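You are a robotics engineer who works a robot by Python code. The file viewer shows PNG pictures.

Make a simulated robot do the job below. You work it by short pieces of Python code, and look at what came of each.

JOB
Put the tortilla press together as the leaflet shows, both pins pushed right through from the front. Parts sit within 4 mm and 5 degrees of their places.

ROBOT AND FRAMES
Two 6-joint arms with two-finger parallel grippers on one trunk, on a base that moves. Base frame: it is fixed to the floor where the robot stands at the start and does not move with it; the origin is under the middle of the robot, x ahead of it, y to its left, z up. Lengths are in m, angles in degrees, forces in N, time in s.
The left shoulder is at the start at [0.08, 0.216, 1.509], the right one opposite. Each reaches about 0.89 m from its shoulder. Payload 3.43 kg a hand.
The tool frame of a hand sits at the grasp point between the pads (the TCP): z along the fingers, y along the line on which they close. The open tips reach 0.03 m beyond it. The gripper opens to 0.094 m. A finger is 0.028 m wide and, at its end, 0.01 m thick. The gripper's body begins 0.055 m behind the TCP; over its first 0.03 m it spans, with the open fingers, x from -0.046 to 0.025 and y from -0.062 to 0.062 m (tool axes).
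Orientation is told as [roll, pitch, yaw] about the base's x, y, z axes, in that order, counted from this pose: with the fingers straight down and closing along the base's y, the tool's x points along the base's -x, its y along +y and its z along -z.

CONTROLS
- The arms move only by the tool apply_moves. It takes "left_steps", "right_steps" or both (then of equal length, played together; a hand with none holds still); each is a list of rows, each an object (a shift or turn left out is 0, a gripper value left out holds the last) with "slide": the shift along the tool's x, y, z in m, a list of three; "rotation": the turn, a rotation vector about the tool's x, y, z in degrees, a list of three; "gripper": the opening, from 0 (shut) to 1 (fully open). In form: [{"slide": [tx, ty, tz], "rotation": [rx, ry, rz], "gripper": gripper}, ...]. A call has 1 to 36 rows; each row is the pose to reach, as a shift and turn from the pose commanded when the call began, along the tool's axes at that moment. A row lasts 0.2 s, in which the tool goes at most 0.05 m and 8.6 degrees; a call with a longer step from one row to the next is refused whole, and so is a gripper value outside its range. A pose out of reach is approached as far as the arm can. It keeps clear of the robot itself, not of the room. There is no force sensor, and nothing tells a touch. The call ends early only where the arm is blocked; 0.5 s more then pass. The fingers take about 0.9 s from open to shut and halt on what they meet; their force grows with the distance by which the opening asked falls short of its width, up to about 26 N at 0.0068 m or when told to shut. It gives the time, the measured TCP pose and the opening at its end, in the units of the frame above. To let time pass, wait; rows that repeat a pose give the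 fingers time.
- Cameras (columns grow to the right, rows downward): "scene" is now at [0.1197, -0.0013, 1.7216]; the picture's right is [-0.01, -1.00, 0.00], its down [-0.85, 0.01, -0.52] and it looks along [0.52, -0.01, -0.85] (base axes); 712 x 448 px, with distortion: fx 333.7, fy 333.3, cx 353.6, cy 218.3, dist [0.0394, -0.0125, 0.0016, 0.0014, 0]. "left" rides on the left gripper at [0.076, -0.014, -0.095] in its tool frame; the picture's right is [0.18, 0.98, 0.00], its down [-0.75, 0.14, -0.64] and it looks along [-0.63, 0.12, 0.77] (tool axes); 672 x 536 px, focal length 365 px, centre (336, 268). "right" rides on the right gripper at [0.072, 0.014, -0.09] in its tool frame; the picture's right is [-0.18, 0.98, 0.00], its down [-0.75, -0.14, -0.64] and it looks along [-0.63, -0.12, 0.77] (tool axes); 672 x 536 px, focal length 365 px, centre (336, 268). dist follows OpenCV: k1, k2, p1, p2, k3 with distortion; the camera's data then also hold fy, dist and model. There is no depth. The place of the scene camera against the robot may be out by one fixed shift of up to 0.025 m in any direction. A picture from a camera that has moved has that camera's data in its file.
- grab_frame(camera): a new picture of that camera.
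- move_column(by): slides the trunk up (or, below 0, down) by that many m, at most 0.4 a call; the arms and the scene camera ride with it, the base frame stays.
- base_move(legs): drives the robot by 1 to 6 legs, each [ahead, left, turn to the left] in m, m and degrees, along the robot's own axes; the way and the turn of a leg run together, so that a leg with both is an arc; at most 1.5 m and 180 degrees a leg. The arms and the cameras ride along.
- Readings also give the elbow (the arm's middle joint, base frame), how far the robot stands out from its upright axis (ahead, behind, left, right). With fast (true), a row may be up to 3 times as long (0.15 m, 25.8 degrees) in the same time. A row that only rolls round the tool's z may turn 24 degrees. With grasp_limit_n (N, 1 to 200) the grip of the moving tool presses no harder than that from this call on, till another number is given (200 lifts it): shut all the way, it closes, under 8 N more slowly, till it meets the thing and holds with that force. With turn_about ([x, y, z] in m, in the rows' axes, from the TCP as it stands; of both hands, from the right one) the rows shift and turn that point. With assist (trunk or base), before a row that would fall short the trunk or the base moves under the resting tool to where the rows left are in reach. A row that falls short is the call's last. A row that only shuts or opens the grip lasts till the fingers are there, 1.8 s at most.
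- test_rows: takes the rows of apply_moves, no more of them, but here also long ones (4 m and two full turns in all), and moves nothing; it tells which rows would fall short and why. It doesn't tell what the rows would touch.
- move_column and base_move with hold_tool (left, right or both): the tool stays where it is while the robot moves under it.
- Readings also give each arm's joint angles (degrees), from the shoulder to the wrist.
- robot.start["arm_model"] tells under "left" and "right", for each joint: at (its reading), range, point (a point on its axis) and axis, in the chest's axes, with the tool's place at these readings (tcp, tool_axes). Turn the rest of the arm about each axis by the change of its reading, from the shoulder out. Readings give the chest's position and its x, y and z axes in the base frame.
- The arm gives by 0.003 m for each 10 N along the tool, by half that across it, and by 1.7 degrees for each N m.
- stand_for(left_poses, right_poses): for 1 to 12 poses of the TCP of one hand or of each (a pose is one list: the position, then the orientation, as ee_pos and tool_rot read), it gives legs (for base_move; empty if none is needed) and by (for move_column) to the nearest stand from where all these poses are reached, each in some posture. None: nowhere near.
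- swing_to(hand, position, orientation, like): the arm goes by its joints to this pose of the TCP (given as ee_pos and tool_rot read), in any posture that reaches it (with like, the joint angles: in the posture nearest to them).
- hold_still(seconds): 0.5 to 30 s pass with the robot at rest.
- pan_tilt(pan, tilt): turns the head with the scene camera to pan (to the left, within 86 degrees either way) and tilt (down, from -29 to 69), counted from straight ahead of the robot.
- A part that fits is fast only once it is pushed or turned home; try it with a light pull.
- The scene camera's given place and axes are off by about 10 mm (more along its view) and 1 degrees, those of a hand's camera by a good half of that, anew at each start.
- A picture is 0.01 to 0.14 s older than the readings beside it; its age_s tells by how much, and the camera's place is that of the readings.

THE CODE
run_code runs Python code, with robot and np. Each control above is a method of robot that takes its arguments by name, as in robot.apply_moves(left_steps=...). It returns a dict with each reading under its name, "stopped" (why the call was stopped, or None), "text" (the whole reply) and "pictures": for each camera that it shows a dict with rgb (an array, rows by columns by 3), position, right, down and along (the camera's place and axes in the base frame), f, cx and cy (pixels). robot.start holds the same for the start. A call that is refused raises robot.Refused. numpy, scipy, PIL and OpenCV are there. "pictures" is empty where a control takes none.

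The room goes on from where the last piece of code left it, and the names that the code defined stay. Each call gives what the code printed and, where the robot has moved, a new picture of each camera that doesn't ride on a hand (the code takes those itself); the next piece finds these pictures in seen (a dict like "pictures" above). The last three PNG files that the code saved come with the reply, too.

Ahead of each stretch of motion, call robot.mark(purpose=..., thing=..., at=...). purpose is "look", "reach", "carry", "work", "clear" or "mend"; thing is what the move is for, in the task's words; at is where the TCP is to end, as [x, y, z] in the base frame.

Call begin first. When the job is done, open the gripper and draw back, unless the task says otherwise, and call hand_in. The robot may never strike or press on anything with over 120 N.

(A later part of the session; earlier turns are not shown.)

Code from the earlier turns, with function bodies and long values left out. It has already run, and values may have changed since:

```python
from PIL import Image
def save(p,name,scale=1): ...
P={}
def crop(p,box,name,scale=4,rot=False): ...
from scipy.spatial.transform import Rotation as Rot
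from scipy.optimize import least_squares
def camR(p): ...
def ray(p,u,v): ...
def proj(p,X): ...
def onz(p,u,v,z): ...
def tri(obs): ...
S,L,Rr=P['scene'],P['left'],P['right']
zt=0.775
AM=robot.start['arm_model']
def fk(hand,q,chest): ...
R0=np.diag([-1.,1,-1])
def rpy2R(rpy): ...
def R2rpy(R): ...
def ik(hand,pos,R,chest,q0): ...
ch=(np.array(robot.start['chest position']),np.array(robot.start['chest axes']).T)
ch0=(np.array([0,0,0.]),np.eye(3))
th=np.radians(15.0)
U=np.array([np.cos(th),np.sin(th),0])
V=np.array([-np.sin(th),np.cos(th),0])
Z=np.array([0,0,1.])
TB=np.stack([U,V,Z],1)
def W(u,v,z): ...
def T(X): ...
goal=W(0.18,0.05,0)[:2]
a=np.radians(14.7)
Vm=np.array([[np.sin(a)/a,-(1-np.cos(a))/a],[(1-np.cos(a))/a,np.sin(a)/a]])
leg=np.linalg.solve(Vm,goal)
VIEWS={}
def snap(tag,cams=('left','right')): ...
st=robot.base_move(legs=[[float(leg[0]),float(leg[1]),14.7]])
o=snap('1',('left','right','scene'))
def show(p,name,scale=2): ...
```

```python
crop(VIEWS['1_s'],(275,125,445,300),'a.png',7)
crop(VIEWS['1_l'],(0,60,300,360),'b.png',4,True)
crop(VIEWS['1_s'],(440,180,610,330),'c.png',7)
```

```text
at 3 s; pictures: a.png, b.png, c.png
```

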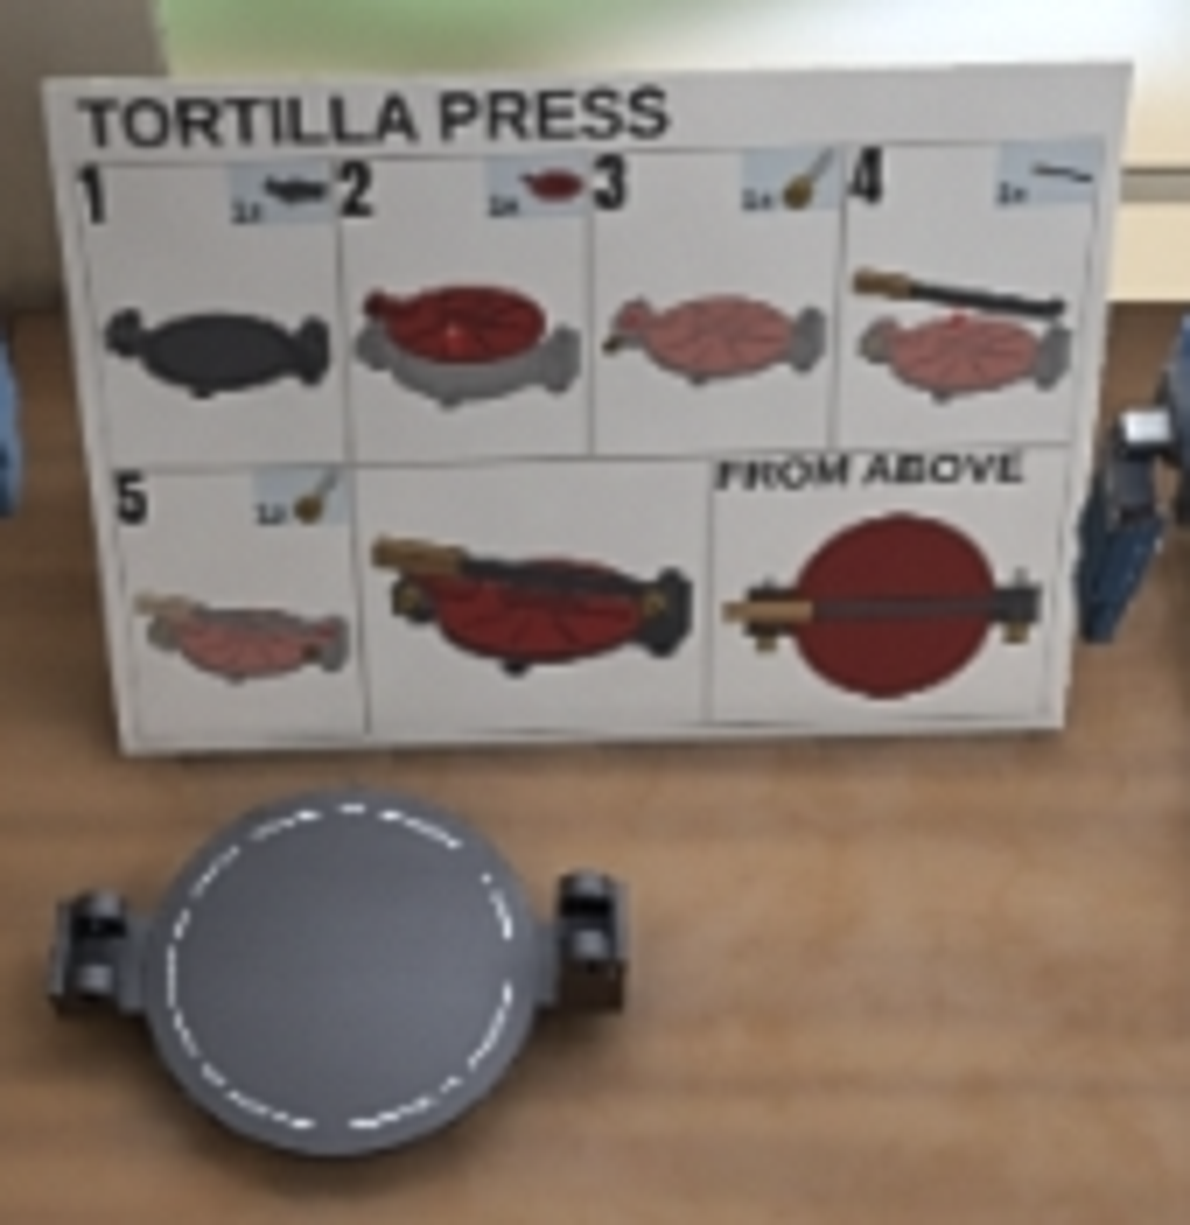

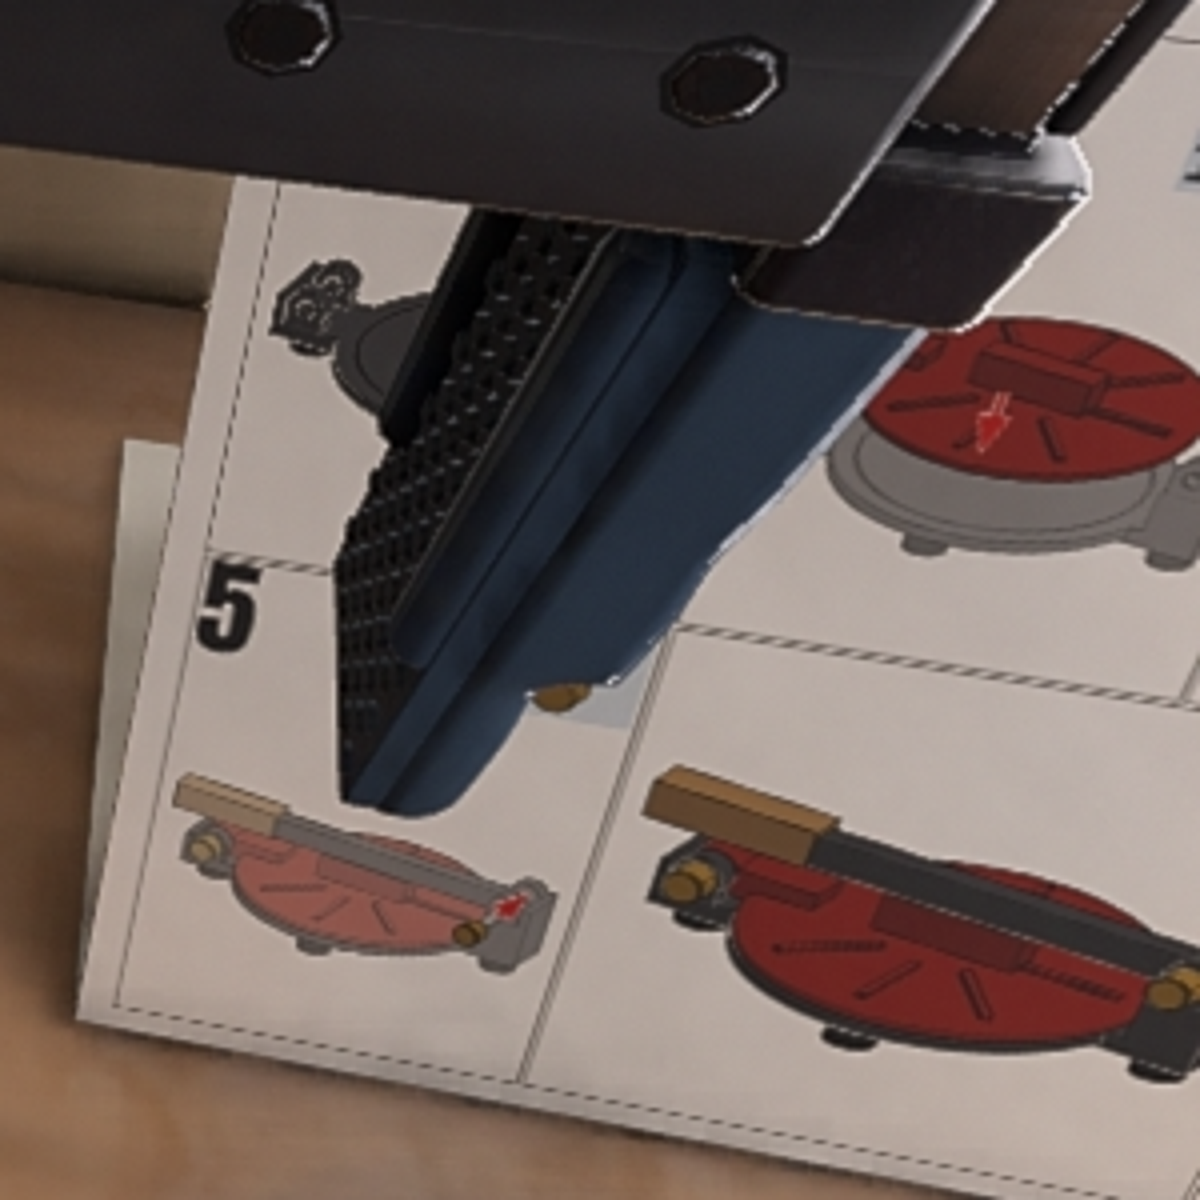

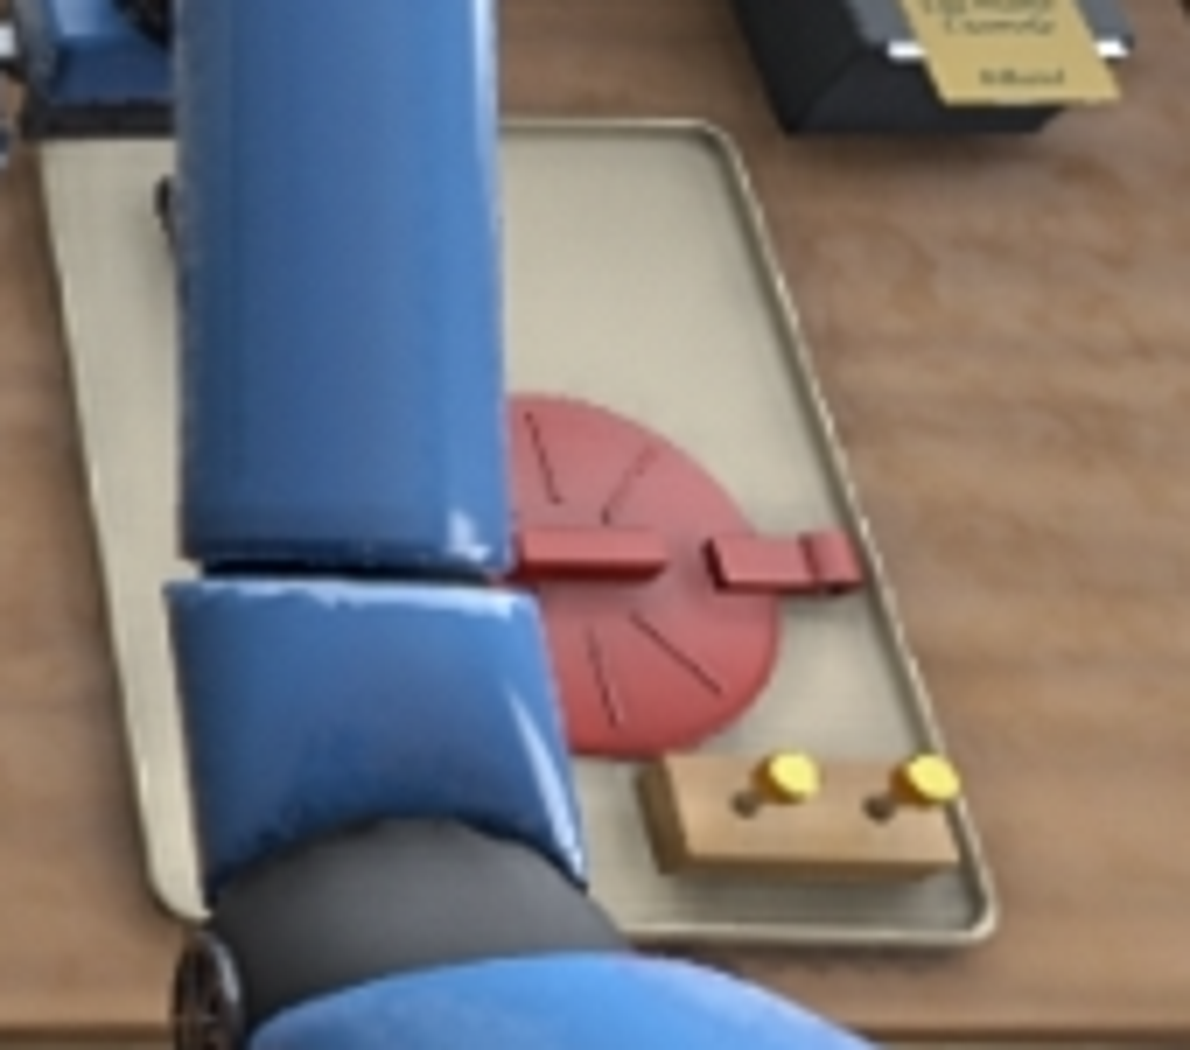

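```python
def unrot(x,y,s=2): # coords in my 180-degree-turned, scaled picture -> raw pixel
    return (671.0-((x+.5)/s-.5), 535.0-((y+.5)/s-.5))
def uncrop(x,y,box,s,rot=False):
    if rot: return (box[2]-1-((x+.5)/s-.5), box[3]-1-((y+.5)/s-.5))
    return (box[0]+((x+.5)/s-.5), box[1]+((y+.5)/s-.5))
R0v,R1v=VIEWS['0_r'],VIEWS['1_r']
b0=(220,170,520,370)
for nm,a,b in [('rib top FL',(612,413),(1186,858)),('rib top BL',(596,381),(1168,846)),('rib top BR',(788,326),(1293,824)),('rib top FR',(806,352),(1313,838)),('rib bot FL',(619,456),(1174,888)),('rib bot FR',(804,398),(1313,860)),('spoke L',(468,487),(1077,887)),('spoke FL',(615,600),(1202,1016)),('spoke BL',(498,336),(1070,765))]:
    X,e=tri([(R0v,*uncrop(*a,b0,4.5,True)),(R1v,*unrot(*b))]); print(nm,T(X),e)
S1=VIEWS['1_s']
print('leaflet TL',T(tri([(S,180,114),(S1,281,136)])[0]),'TR',T(tri([(S,326,87.5),(S1,436.5,134)])[0]))
CAM={'left':None,'right':None}
for h in CAM:
    p=VIEWS['0_'+h[0]]; Rt=rpy2R(p['state'][h+'_tool_rot']); 
    t0=Rt.T@(p['position']-np.array(p['state'][h+'_ee_pos'])); Rc=Rt.T@camR(p)
    p=VIEWS['1_'+h[0]]; Rt=rpy2R(p['state'][h+'_tool_rot']); 
    t1=Rt.T@(p['position']-np.array(p['state'][h+'_ee_pos'])); Rc1=Rt.T@camR(p)
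    print(h,t0,t1,'\n',Rc.T,'\n',Rc1.T)
    CAM[h]=((t0+t1)/2,Rot.from_matrix([Rc,Rc1]).mean().as_matrix())
```

```text
rib top FL [ 0.7135 -0.4378  0.8092] [array([-1. ,  2.2]), array([ 2.1, -2.7])]
rib top BL [ 0.7211 -0.4347  0.8121] [array([ 0.1, -0.2]), array([-0.2,  0.2])]
rib top BR [ 0.7178 -0.4944  0.8136] [array([-0.5,  1.1]), array([ 1.1, -1.3])]
rib top FR [ 0.7095 -0.4973  0.8122] [array([-1.1,  2.7]), array([ 2.8, -3.3])]
rib bot FL [ 0.7057 -0.4349  0.7971] [array([-0.4,  0.8]), array([ 0.8, -1. ])]
rib bot FR [ 0.7007 -0.4933  0.8058] [array([-1.7,  4.2]), array([ 4.2, -5.2])]
spoke L [ 0.7148 -0.3924  0.7954] [array([-0.4,  0.7]), array([ 0.7, -0.9])]
spoke FL [ 0.6592 -0.4158  0.7968] [array([-0.4,  0.8]), array([ 0.7, -1. ])]
spoke BL [ 0.7681 -0.4192  0.7961] [array([-0.5,  1.1]), array([ 1. , -1.2])]
leaflet TL [0.9529 0.2302 1.076 ] TR [ 0.9444 -0.1827  1.0842]
Traceback (most recent call last):
  File "code8", line 17, in <module>
    p=VIEWS['1_'+h[0]]; Rt=rpy2R(p['state'][h+'_tool_rot']);
                                 ~~~~~~~~~~^^^^^^^^^^^^^^^
KeyError: 'left_tool_rot'
at 3 s; pictures: none, as the robot has not moved
```

```python
print(VIEWS['1_l']['state']); print(st.keys())
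```

```text
{'stopped': None, 'taken': ''}
dict_keys(['stopped', 'text', 'time_s', 'left_ee_pos', 'left_tool_rot', 'left_opening', 'left_joint angles', 'left_elbow', 'right_ee_pos', 'right_tool_rot', 'right_opening', 'right_joint angles', 'right_elbow', 'trunk travel left (down, up)', 'robot x, y, heading', 'stands out', 'chest position', 'chest axes', 'head pan, tilt', 'pictures'])
at 3 s; pictures: none, as the robot has not moved
```

```python
def clean(s): return {k:v for k,v in s.items() if k not in('pictures','text','arm_model')}
for c in 'lrs': VIEWS['1_'+c]['state']=clean(st)
def snap(tag,cams=('left','right')):
    out={}
    for c in cams:
        r=robot.grab_frame(camera=c); p=dict(r['pictures'][c]); 
        p['state']=clean(st); p['cam']=c; VIEWS[tag+'_'+c[0]]=p; out[c]=p
    return out
for h in CAM:
    ts=[];Rs=[]
    for k in '01':
        p=VIEWS[k+'_'+h[0]]; Rt=rpy2R(p['state'][h+'_tool_rot']); 
        ts.append(Rt.T@(p['position']-np.array(p['state'][h+'_ee_pos']))); Rs.append(Rt.T@camR(p))
    print(h,ts,'\n',Rs[0].T,'\n',Rs[1].T)
    CAM[h]=(np.mean(ts,0),Rot.from_matrix(Rs).mean().as_matrix())
def meas(h): return np.array(st[h+'_ee_pos']),rpy2R(st[h+'_tool_rot'])
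def chest(dz=0): return (np.array(st['chest position'])+[0,0,dz],np.array(st['chest axes']).T)
def RT(roll,pitch,yaw): return TB@rpy2R([roll,pitch,yaw])   # orientation in the table's axes
def lookpose(h,C,X,pix,up=Z):
    t,Rc=CAM[h]
    dc=np.array([(pix[0]-336)/365.2,(pix[1]-268)/365.2,1]);dc/=np.linalg.norm(dc)
    dw=(X-C)/np.linalg.norm(X-C)
    Rw,_=Rot.align_vectors([dw,up],[dc,[0,1,0]],weights=[1e6,1])
    Rt=Rw.as_matrix()@Rc.T
    return C-Rt@t,Rt
dz=-0.16
for C in [(0.61,0.42,0.97),(0.60,0.42,0.95),(0.62,0.42,0.99)]:
    pl,Rl=lookpose('left',W(*C),W(0.695,0.20,0.82),(336,170))
    print('L',T(pl),R2rpy(TB.T@Rl),T(Rl[:,2]),ik('left',pl,Rl,chest(dz),[0,30,0,70,30,-80,0]))
for nm,p,R in [('over lid',W(0.713,-0.466,0.91),RT(0,0,-90)),('lid',W(0.713,-0.466,0.825),RT(0,0,-90)),('mid',W(0.69,-0.16,0.91),RT(0,0,0)),('over base',W(0.71,0.124,0.91),RT(0,0,90)),('base',W(0.71,0.124,0.84),RT(0,0,90)),('lever',W(0.79,-0.33,0.81),RT(0,0,0)),('lever up',W(0.79,-0.33,0.92),RT(0,0,0)),('lever pl',W(0.71,0.12,0.92),RT(0,0,-90))]:
    print(nm,ik('right',p,R,chest(dz),[0,30,0,70,0,-100,0]))
```

```text
left [array([ 0.0767, -0.0128, -0.0949]), array([ 0.078 , -0.0126, -0.0951])] 
 [[ 0.1821  0.9833  0.0012]
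 [-0.7517  0.14   -0.6445]
 [-0.6339  0.1165  0.7646]] 
 [[ 0.1833  0.9831  0.001 ]
 [-0.7538  0.1412 -0.6418]
 [-0.631   0.1169  0.7669]]
right [array([ 0.0738,  0.0129, -0.0905]), array([ 0.0743,  0.0122, -0.0907])] 
 [[-0.182   0.9833 -0.0002]
 [-0.754  -0.1397 -0.6418]
 [-0.6311 -0.1167  0.7669]] 
 [[-0.1868  0.9824 -0.0004]
 [-0.7527 -0.1434 -0.6426]
 [-0.6313 -0.1197  0.7662]]
L [0.6508 0.3102 0.9321] [  6.7099 -31.9141 -81.3043] [ 0.1949 -0.5013 -0.843 ] (array([  23.0855,    7.3865,    0.    ,  109.5408,   35.8572, -113.359 ,  -86.5808]), np.float64(2.0919337987032206e-13))
L [0.646  0.3097 0.9203] [  7.7643 -35.7935 -79.6612] [ 0.2369 -0.5458 -0.8037] (array([  25.1041,    5.0565,    0.    ,  108.7023,   39.2147, -109.7831,  -86.9627]), np.float64(1.0189673854154874e-12))
L [0.6555 0.3112 0.9445] [  5.8001 -28.273  -83.1479] [ 0.1566 -0.4558 -0.8762] (array([  21.3481,    8.8321,    0.    ,  110.7047,   32.7856, -115.    ,  -87.0352]), np.float64(5.804103354037171))
over lid (array([  32.9972,   33.3002,    0.    ,   72.2387,   -0.0799, -105.5749,   56.7825]), np.float64(2.592572879968383e-13))
lid (array([ 33.0084,  32.8783,   0.    ,  57.6816,  -0.0777, -90.5959,  56.7909]), np.float64(4.1825933532901e-13))
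mid (array([  -1.155 ,   14.9416,    0.    ,  100.9516,   -0.0451, -115.    ,    0.9371]), np.float64(3.5076204675592404))
over base (array([ -32.9032,   32.1144,    0.    ,   74.2038,    0.0044, -106.3968,  -57.2944]), np.float64(3.214439363062264e-13))
base (array([-32.9045,  31.2476,   0.    ,  63.08  ,   0.0036, -94.4062, -57.2949]), np.float64(4.625427669383751e-13))
lever (array([ 16.7716,  36.3394,   0.    ,  48.8749,  -0.0636, -85.2691, -16.9667]), np.float64(1.7027445637788113e-13))
lever up (array([  16.7604,   35.8132,    0.    ,   69.6265,   -0.0649, -105.4946,  -16.9765]), np.float64(3.5285110738547835e-13))
lever pl (array([ -32.5405,   32.0592,    0.    ,   76.1222,    0.004 , -108.26  ,  122.3431]), np.float64(3.6107225297574896e-13))
at 3 s; pictures: none, as the robot has not moved
```

```python
from scipy.spatial.transform import Slerp, RotationSpline
from scipy.interpolate import CubicSpline, PchipInterpolator
CMD={h:meas(h) for h in ('left','right')}
def ease(n):
    t=np.arange(1,n+1)/n
    return 0.35*t+0.65*(0.5-0.5*np.cos(np.pi*t))
def path(start,wps,vmax=0.04,wmax=7.5,n=None,nmin=2):
    """smooth path through waypoints [(pos,R),...]; returns list of poses, one a row"""
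    pts=[start]+list(wps)
    d=[0]
    for a,b in zip(pts[:-1],pts[1:]):
        d.append(d[-1]+max(np.linalg.norm(b[0]-a[0])/vmax,np.degrees(Rot.from_matrix(a[1].T@b[1]).magnitude())/wmax,1e-3))
    d=np.array(d)
    ps=PchipInterpolator(d,np.array([T(p[0]) for p in pts]))
    sl=Slerp(d,Rot.from_matrix([p[1] for p in pts]))
    def gen(n):
        s=np.clip(ease(n)*d[-1],0,d[-1]); return [(TB@ps(x),sl(x).as_matrix()) for x in s]
    if n: return gen(n)
    n=max(nmin,int(np.ceil(d[-1])))
    while True:
        g=gen(n); q=[start]+g
        if all(np.linalg.norm(b[0]-a[0])<=min(vmax*1.15,0.049) and np.degrees(Rot.from_matrix(a[1].T@b[1]).magnitude())<=min(wmax*1.12,8.5) for a,b in zip(q[:-1],q[1:])): return g
        n+=1
def rows(h,poses,grip=None):
    p0,Rr0=CMD[h]; out=[]
    for i,(p,R) in enumerate(poses):
        r={'slide':[float(x) for x in Rr0.T@(p-p0)],'rotation':[float(x) for x in np.degrees(Rot.from_matrix(Rr0.T@R).as_rotvec())]}
        g=grip[i] if isinstance(grip,(list,np.ndarray)) else grip
        if g is not None: r['gripper']=float(g)
        out.append(r)
    return out
def report():
    for h in ('left','right'):
        p,R=meas(h); c=CMD[h]
        print(h,'uvz',T(p),'rpy',np.round(R2rpy(TB.T@R),1),'open',st[h+'_opening'],'err mm',np.round(T(p-c[0])*1000,1),'deg',np.round(T(np.degrees(Rot.from_matrix(R@c[1].T).as_rotvec())),2),st[h+'_joint angles'])
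    print('t',st['time_s'],'stopped',st['stopped'],'chest',st['chest position'])
def go(right=None,left=None,gr=None,gl=None,test=False,**kw):
    global st
    a={}
    if right is not None: a['right_steps']=rows('right',right,gr)
    if left is not None: a['left_steps']=rows('left',left,gl)
    if test:
        r=robot.test_rows(**a); print(r['text']); return r
    st=robot.apply_moves(**a,**kw)
    if right is not None: CMD['right']=right[-1]
    if left is not None: CMD['left']=left[-1]
    report()
    if st['stopped']: print(st['text'])
    return st
pl,Rl=lookpose('left',W(0.60,0.455,0.97),W(0.695,0.20,0.82),(336,160))
print(T(pl),ik('left',pl,Rl,chest(dz),[0,30,0,70,30,-80,0]))
up=np.array([0,0,0.16])
pr=path(CMD['right'],[(W(0.713,-0.466,0.905)+up,RT(0,0,-90))])
plf=path(CMD['left'],[(pl+up,Rl)])
n=max(len(pr),len(plf)); print(len(pr),len(plf))
pr=path(CMD['right'],[(W(0.713,-0.466,0.905)+up,RT(0,0,-90))],n=n)
plf=path(CMD['left'],[(pl+up,Rl)],n=n)
_=go(pr,plf,test=True)
```

```text
[0.6405 0.342  0.9425] (array([  30.207 ,    7.8588,    0.    ,  108.4784,   42.2541, -115.    ,  -90.6279]), np.float64(4.34129058972571))
15 15
left hand would fall short: row 15 (row 15: joint 5 at its end (1 is at the shoulder); short by 0.006 m and 3.0 degrees; no clear posture reaches the last pose from here; it does with the base 0.071 m ahead and 0.071 to the left; it does with the tool turned by [13.0, -3.0, 8.0] degrees about the base axes; with assist the robot looks for a place from which the rows are in reach)
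at 3 s; pictures: scene
```

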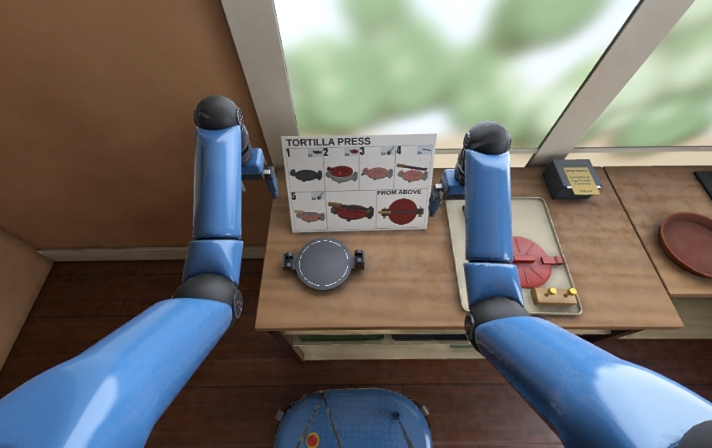

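```python
for C in [(0.59,0.45,0.95),(0.58,0.44,0.95),(0.58,0.44,0.96),(0.60,0.45,0.94)]:
  for pix in [(336,160),(400,160),(280,160)]:
    pl,Rl=lookpose('left',W(*C),W(0.695,0.20,0.82),pix)
    q,e=ik('left',pl,Rl,chest(dz),[0,30,0,70,30,-80,0])
    print(C,pix,T(pl),np.round(q,0),round(e,1),'tips',T(pl+Rl@[0,.052,.03]),T(pl+Rl@[0,-.052,.03]))
```

```text
(0.59, 0.45, 0.95) (336, 160) [0.6356 0.3375 0.9294] [  31.    6.    0.  107.   45. -113.  -91.] 0.0 tips [0.6931 0.3326 0.9129] [0.5933 0.3062 0.9004]
(0.59, 0.45, 0.95) (400, 160) [0.6152 0.3313 0.9292] [  31.    4.    0.  108.   45. -115.  -97.] 16.2 tips [0.6706 0.3166 0.9113] [0.5674 0.3075 0.9017]
(0.59, 0.45, 0.95) (280, 160) [0.6523 0.3459 0.9292] [  31.    5.    0.  108.   43. -106.  -85.] 0.0 tips [0.7103 0.3499 0.9139] [0.6158 0.309  0.8989]
(0.58, 0.44, 0.95) (336, 160) [0.631  0.33   0.9285] [  31.    4.    0.  110.   44. -111.  -88.] 0.0 tips [0.6887 0.3281 0.9118] [0.5902 0.2969 0.8994]
(0.58, 0.44, 0.95) (400, 160) [0.6109 0.3228 0.9283] [  31.    3.    0.  110.   45. -115.  -94.] 10.3 tips [0.6669 0.311  0.9101] [0.5643 0.2969 0.9008]
(0.58, 0.44, 0.95) (280, 160) [0.6473 0.3392 0.9283] [  31.    3.    0.  111.   42. -105.  -83.] 0.0 tips [0.7049 0.3462 0.9129] [0.6126 0.3008 0.8979]
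(0.58, 0.44, 0.96) (336, 160) [0.6307 0.3306 0.9348] [  30.    4.    0.  112.   42. -112.  -87.] 0.0 tips [0.6881 0.3292 0.9174] [0.5895 0.2983 0.9055]
(0.58, 0.44, 0.96) (400, 160) [0.6106 0.3234 0.9348] [  30.    3.    0.  112.   44. -115.  -93.] 14.3 tips [0.6664 0.3121 0.9156] [0.5636 0.2983 0.9071]
(0.58, 0.44, 0.96) (280, 160) [0.647  0.3398 0.9347] [  30.    3.    0.  112.   40. -106.  -82.] 0.0 tips [0.7044 0.3472 0.9188] [0.6119 0.3023 0.9038]
(0.6, 0.45, 0.94) (336, 160) [0.6419 0.3355 0.9224] [  31.    7.    0.  104.   46. -112.  -93.] 0.0 tips [0.6993 0.3283 0.9067] [0.5988 0.305  0.8938]
(0.6, 0.45, 0.94) (400, 160) [0.6212 0.33   0.9222] [  31.    6.    0.  105.   46. -115. -100.] 14.4 tips [0.6762 0.313  0.9052] [0.5729 0.3073 0.8948]
(0.6, 0.45, 0.94) (280, 160) [0.6589 0.3433 0.9222] [  31.    6.    0.  105.   44. -106.  -88.] 0.0 tips [0.7171 0.345  0.9075] [0.6214 0.3071 0.8925]
at 3 s; pictures: none, as the robot has not moved
```

```python
pl,Rl=lookpose('left',W(0.595,0.46,0.95),W(0.695,0.20,0.82),(305,160))
print(T(pl),ik('left',pl,Rl,chest(dz),[0,30,0,70,30,-80,0]))
n=16
pr=path(CMD['right'],[(W(0.713,-0.466,0.905)+up,RT(0,0,-90))],n=n)
plf=path(CMD['left'],[(pl+up,Rl)],n=n)
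r=go(pr,plf,test=True)
if 'short' not in r['text'] or 'no row' in r['text'].lower():
    robot.mark(purpose='reach',thing='top plate of the tortilla press',at=list(W(0.713,-0.466,0.825)))
    go(pr,plf,gr=list(np.linspace(1,0.6,n)))
    o=snap('2',('left','right','scene'))
    show(o['left'],'l.png');show(o['right'],'r.png')
```

```text
[0.6468 0.35   0.9305] (array([  32.4792,    7.0653,    0.    ,  106.0587,   44.7409, -110.7338,  -89.7071]), np.float64(3.5907033414057335e-13))
every row is in reach
left uvz [0.6479 0.3516 1.0906] rpy [  9.9 -40.3 -78.4] open 0.094 err mm [1.  1.6 0.1] deg [0.03 0.19 0.12] [32.6, 6.9, 0.0, 106.2, 44.7, -110.7, -89.6]
right uvz [ 0.7128 -0.4668  1.0653] rpy [ -0.3  -0.2 -90.1] open 0.0561 err mm [-0.2 -0.8  0.3] deg [-0.2  0.3 -0.1] [33.1, 33.2, 0.0, 71.3, -0.3, -104.7, 56.7]
t 6.2 stopped None chest [0.1599, 0.0945, 1.5078]
at 6 s; pictures: scene, l.png, r.png
```

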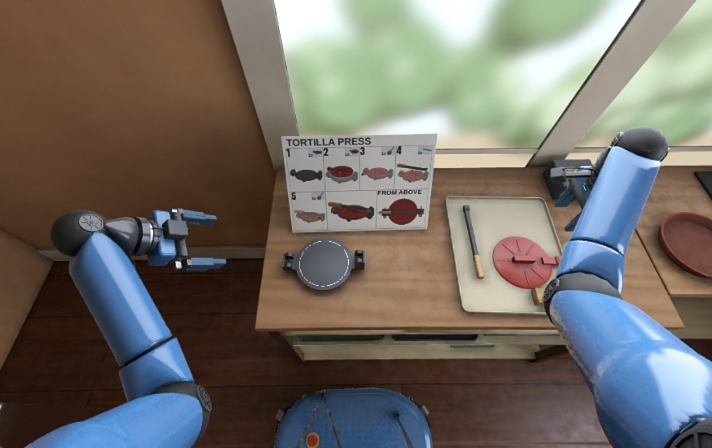

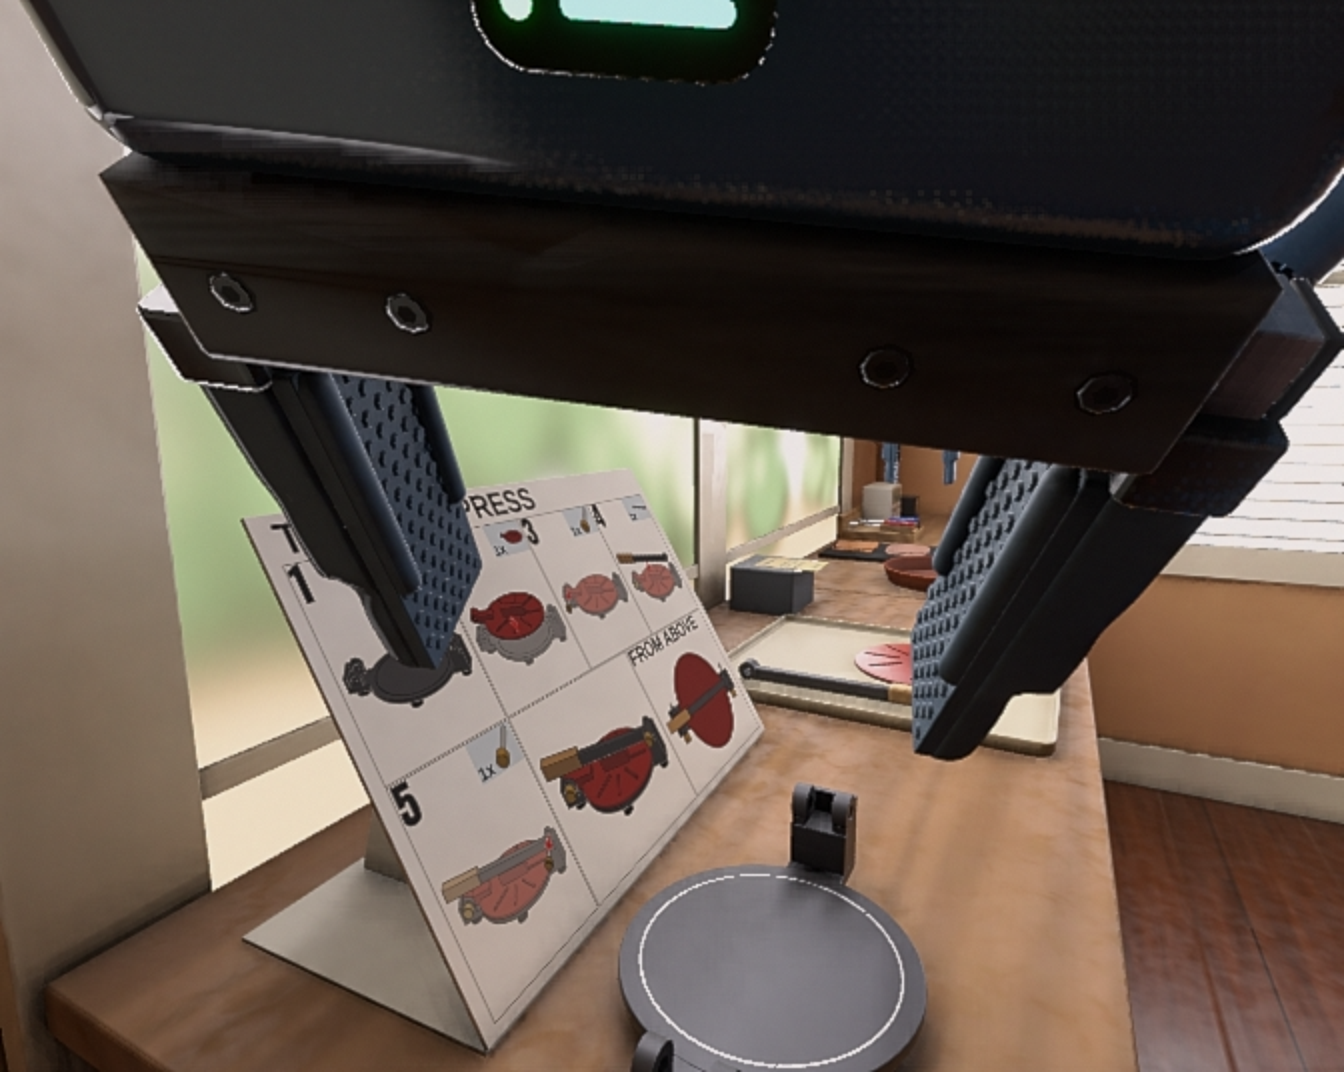

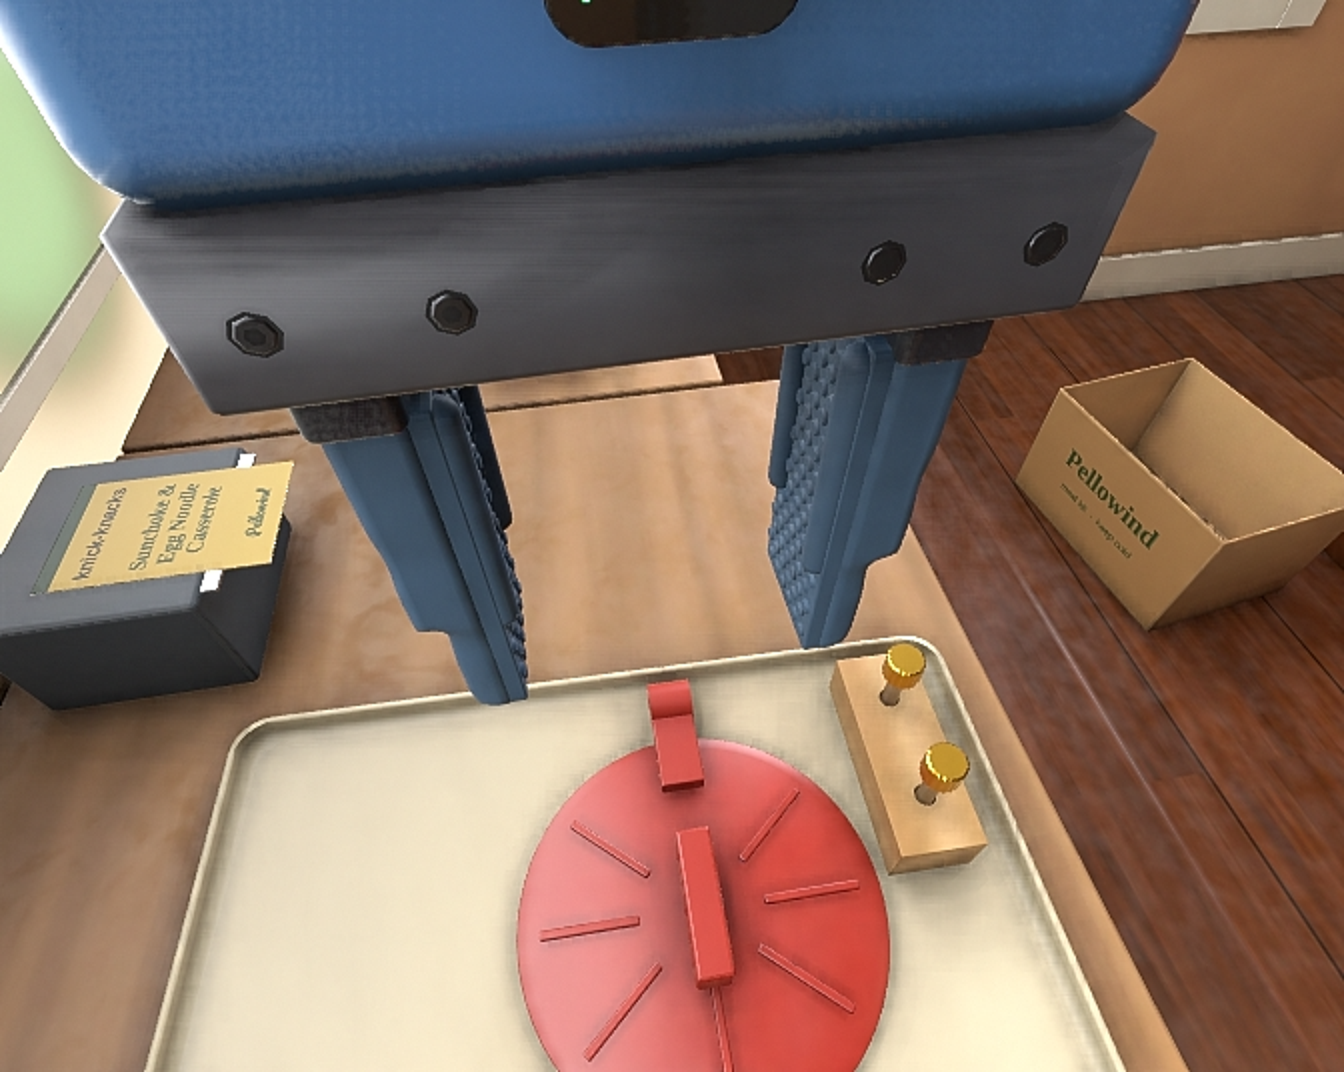

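```python
z0=st['chest position'][2]
st=robot.move_column(by=-0.16)
for h in CMD: CMD[h]=(CMD[h][0]-up,CMD[h][1])
report()
o=snap('3',('left','right','scene'))
show(o['left'],'l.png');show(o['right'],'r.png')
```

```text
left uvz [0.6469 0.3509 0.93  ] rpy [  9.9 -40.4 -78.4] open 0.094 err mm [ 0.   0.9 -0.5] deg [-0.06  0.17  0.12] [32.4, 7.0, 0.0, 106.2, 44.7, -110.7, -89.5]
right uvz [ 0.7139 -0.4673  0.9065] rpy [ -0.2  -0.2 -90. ] open 0.0561 err mm [ 0.9 -1.3  1.5] deg [-0.2  0.2 -0. ] [33.1, 33.3, 0.0, 71.3, -0.3, -104.7, 56.7]
t 8.7 stopped None chest [0.1603, 0.0933, 1.35]
at 9 s; pictures: scene, l.png, r.png
```

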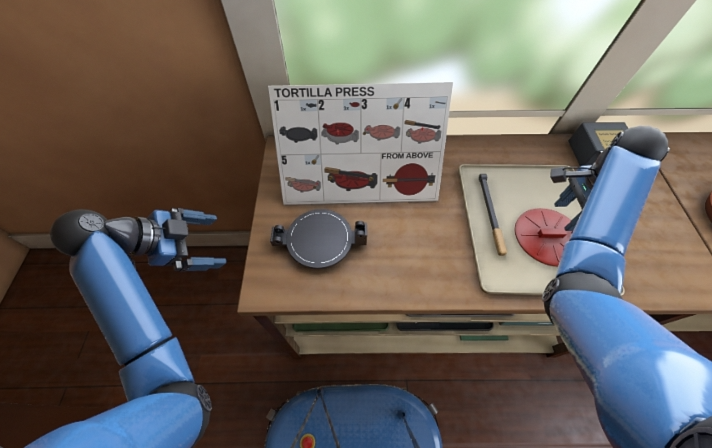

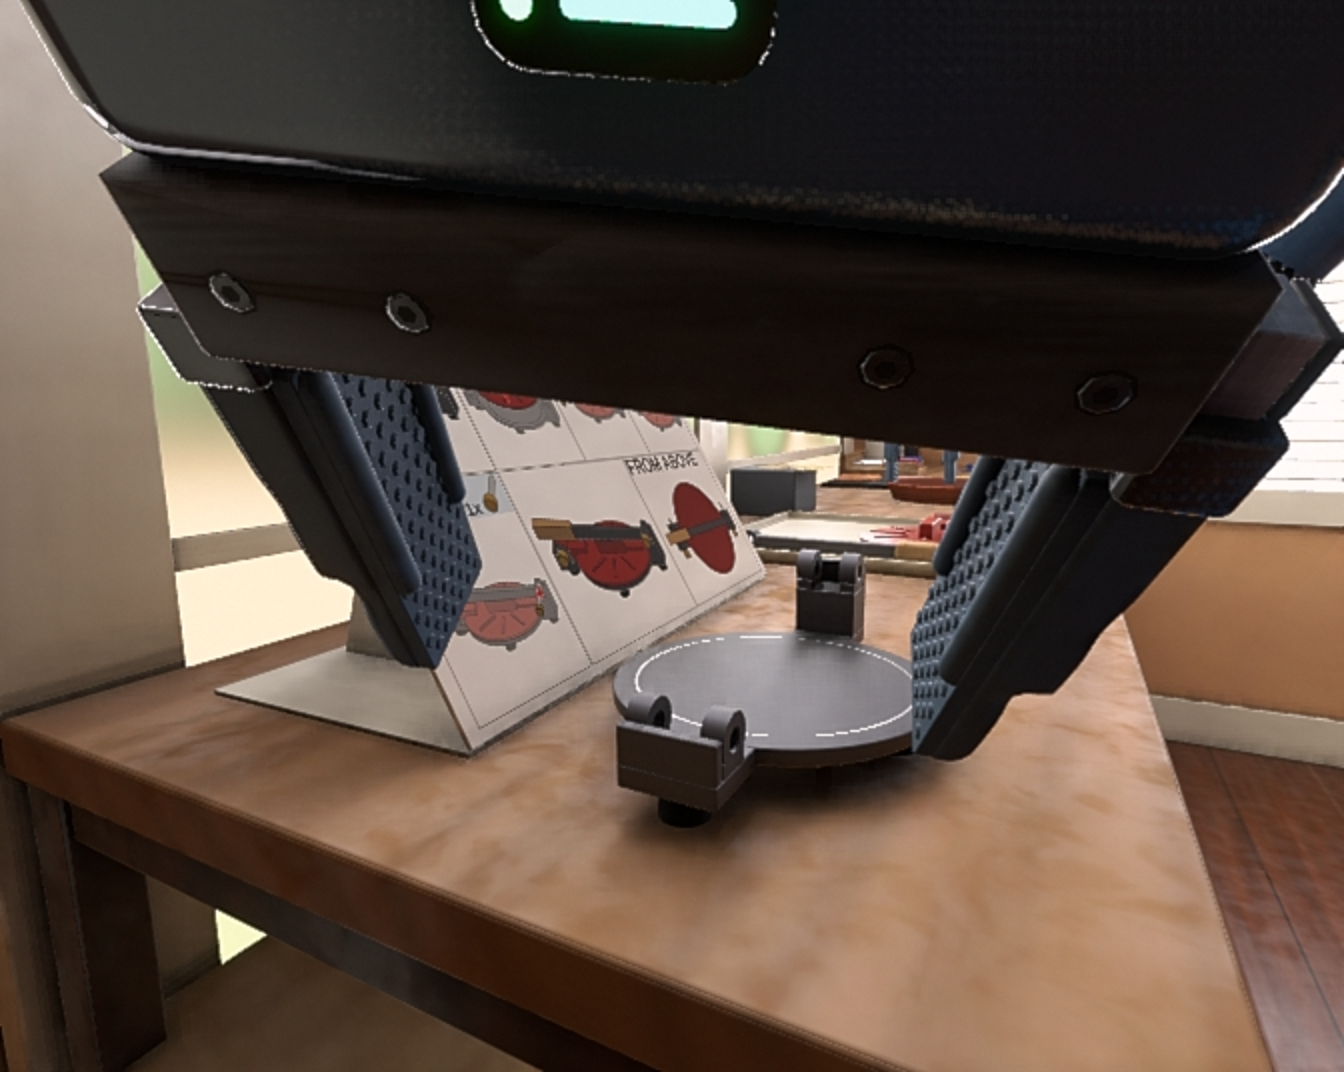

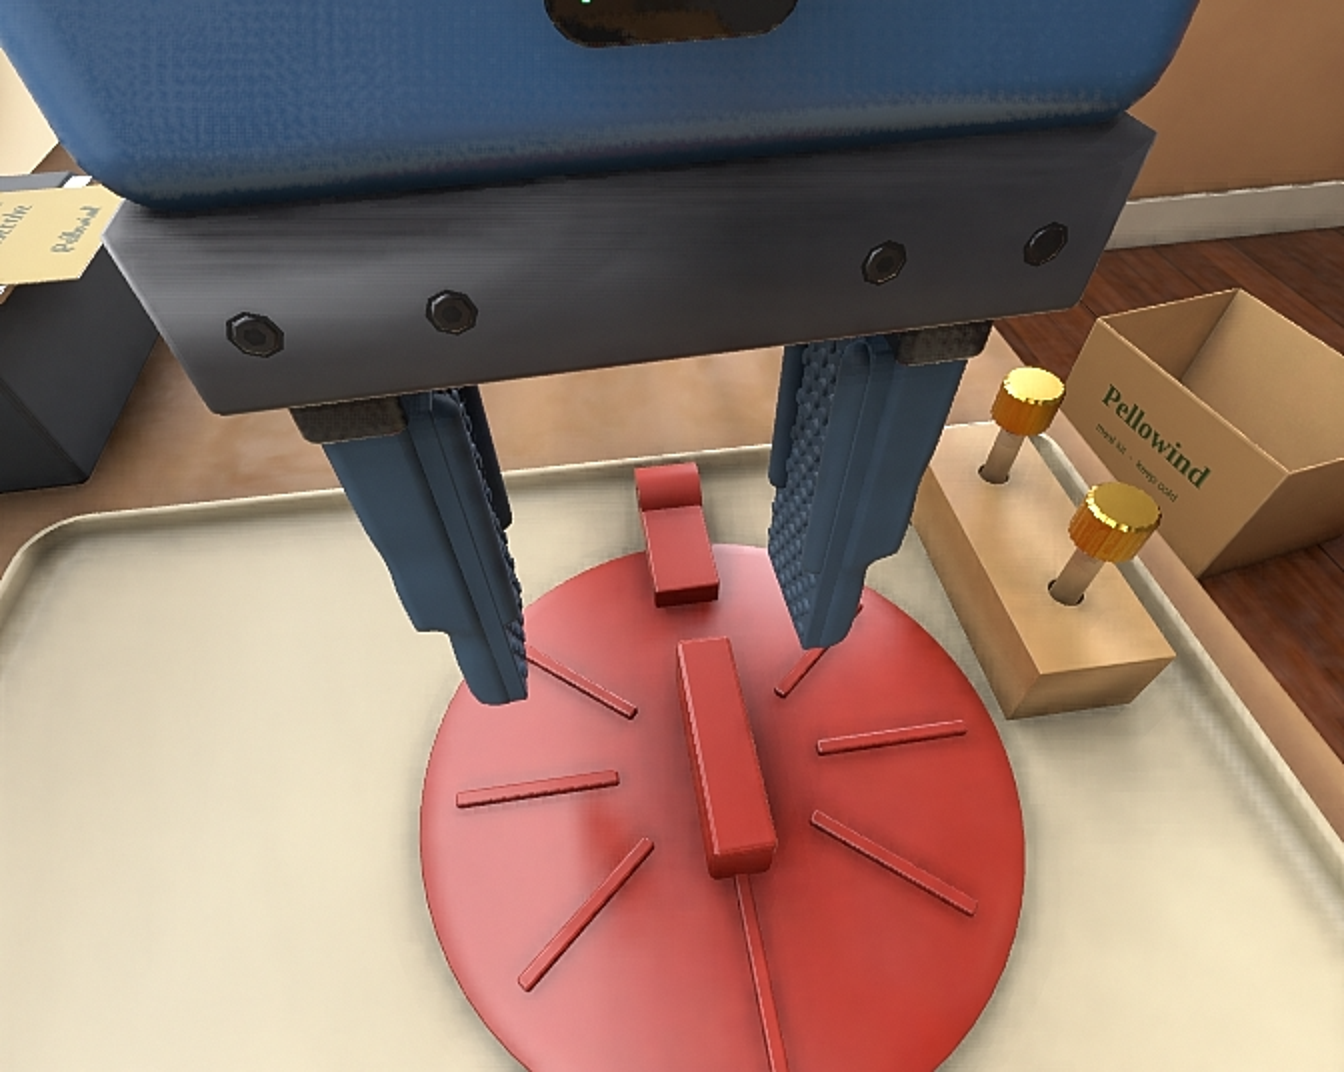

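```python
CR={}
def rc(key,box,s,name,gamma=1.0):
    """crop given in the turned (upright) picture's pixels for hand cameras"""
    p=VIEWS[key]; a=p['rgb'].astype(np.float32)
    if gamma!=1: a=255*(a/255)**gamma
    im=Image.fromarray(a.astype(np.uint8)); rot=p['cam']!='scene'
    if rot: im=im.rotate(180)
    im=im.crop(box).resize((int((box[2]-box[0])*s),int((box[3]-box[1])*s)),Image.BICUBIC)
    im.save(name); CR[name[:-4]]=(key,box,s,rot); return im
def px(cn,x,y):
    key,box,s,rot=CR[cn]
    a,b=box[0]+(x+.5)/s-.5,box[1]+(y+.5)/s-.5
    if rot: a,b=671-a,535-b
    return key,a,b
rc('3_r',(200,170,600,520),3.5,'c3r.png')
rc('2_r',(250,305,510,536),5,'c2r.png')
rc('1_r',(390,270,672,536),4.5,'c1r.png')
```

```text
at 9 s; pictures: c3r.png, c2r.png, c1r.png
```

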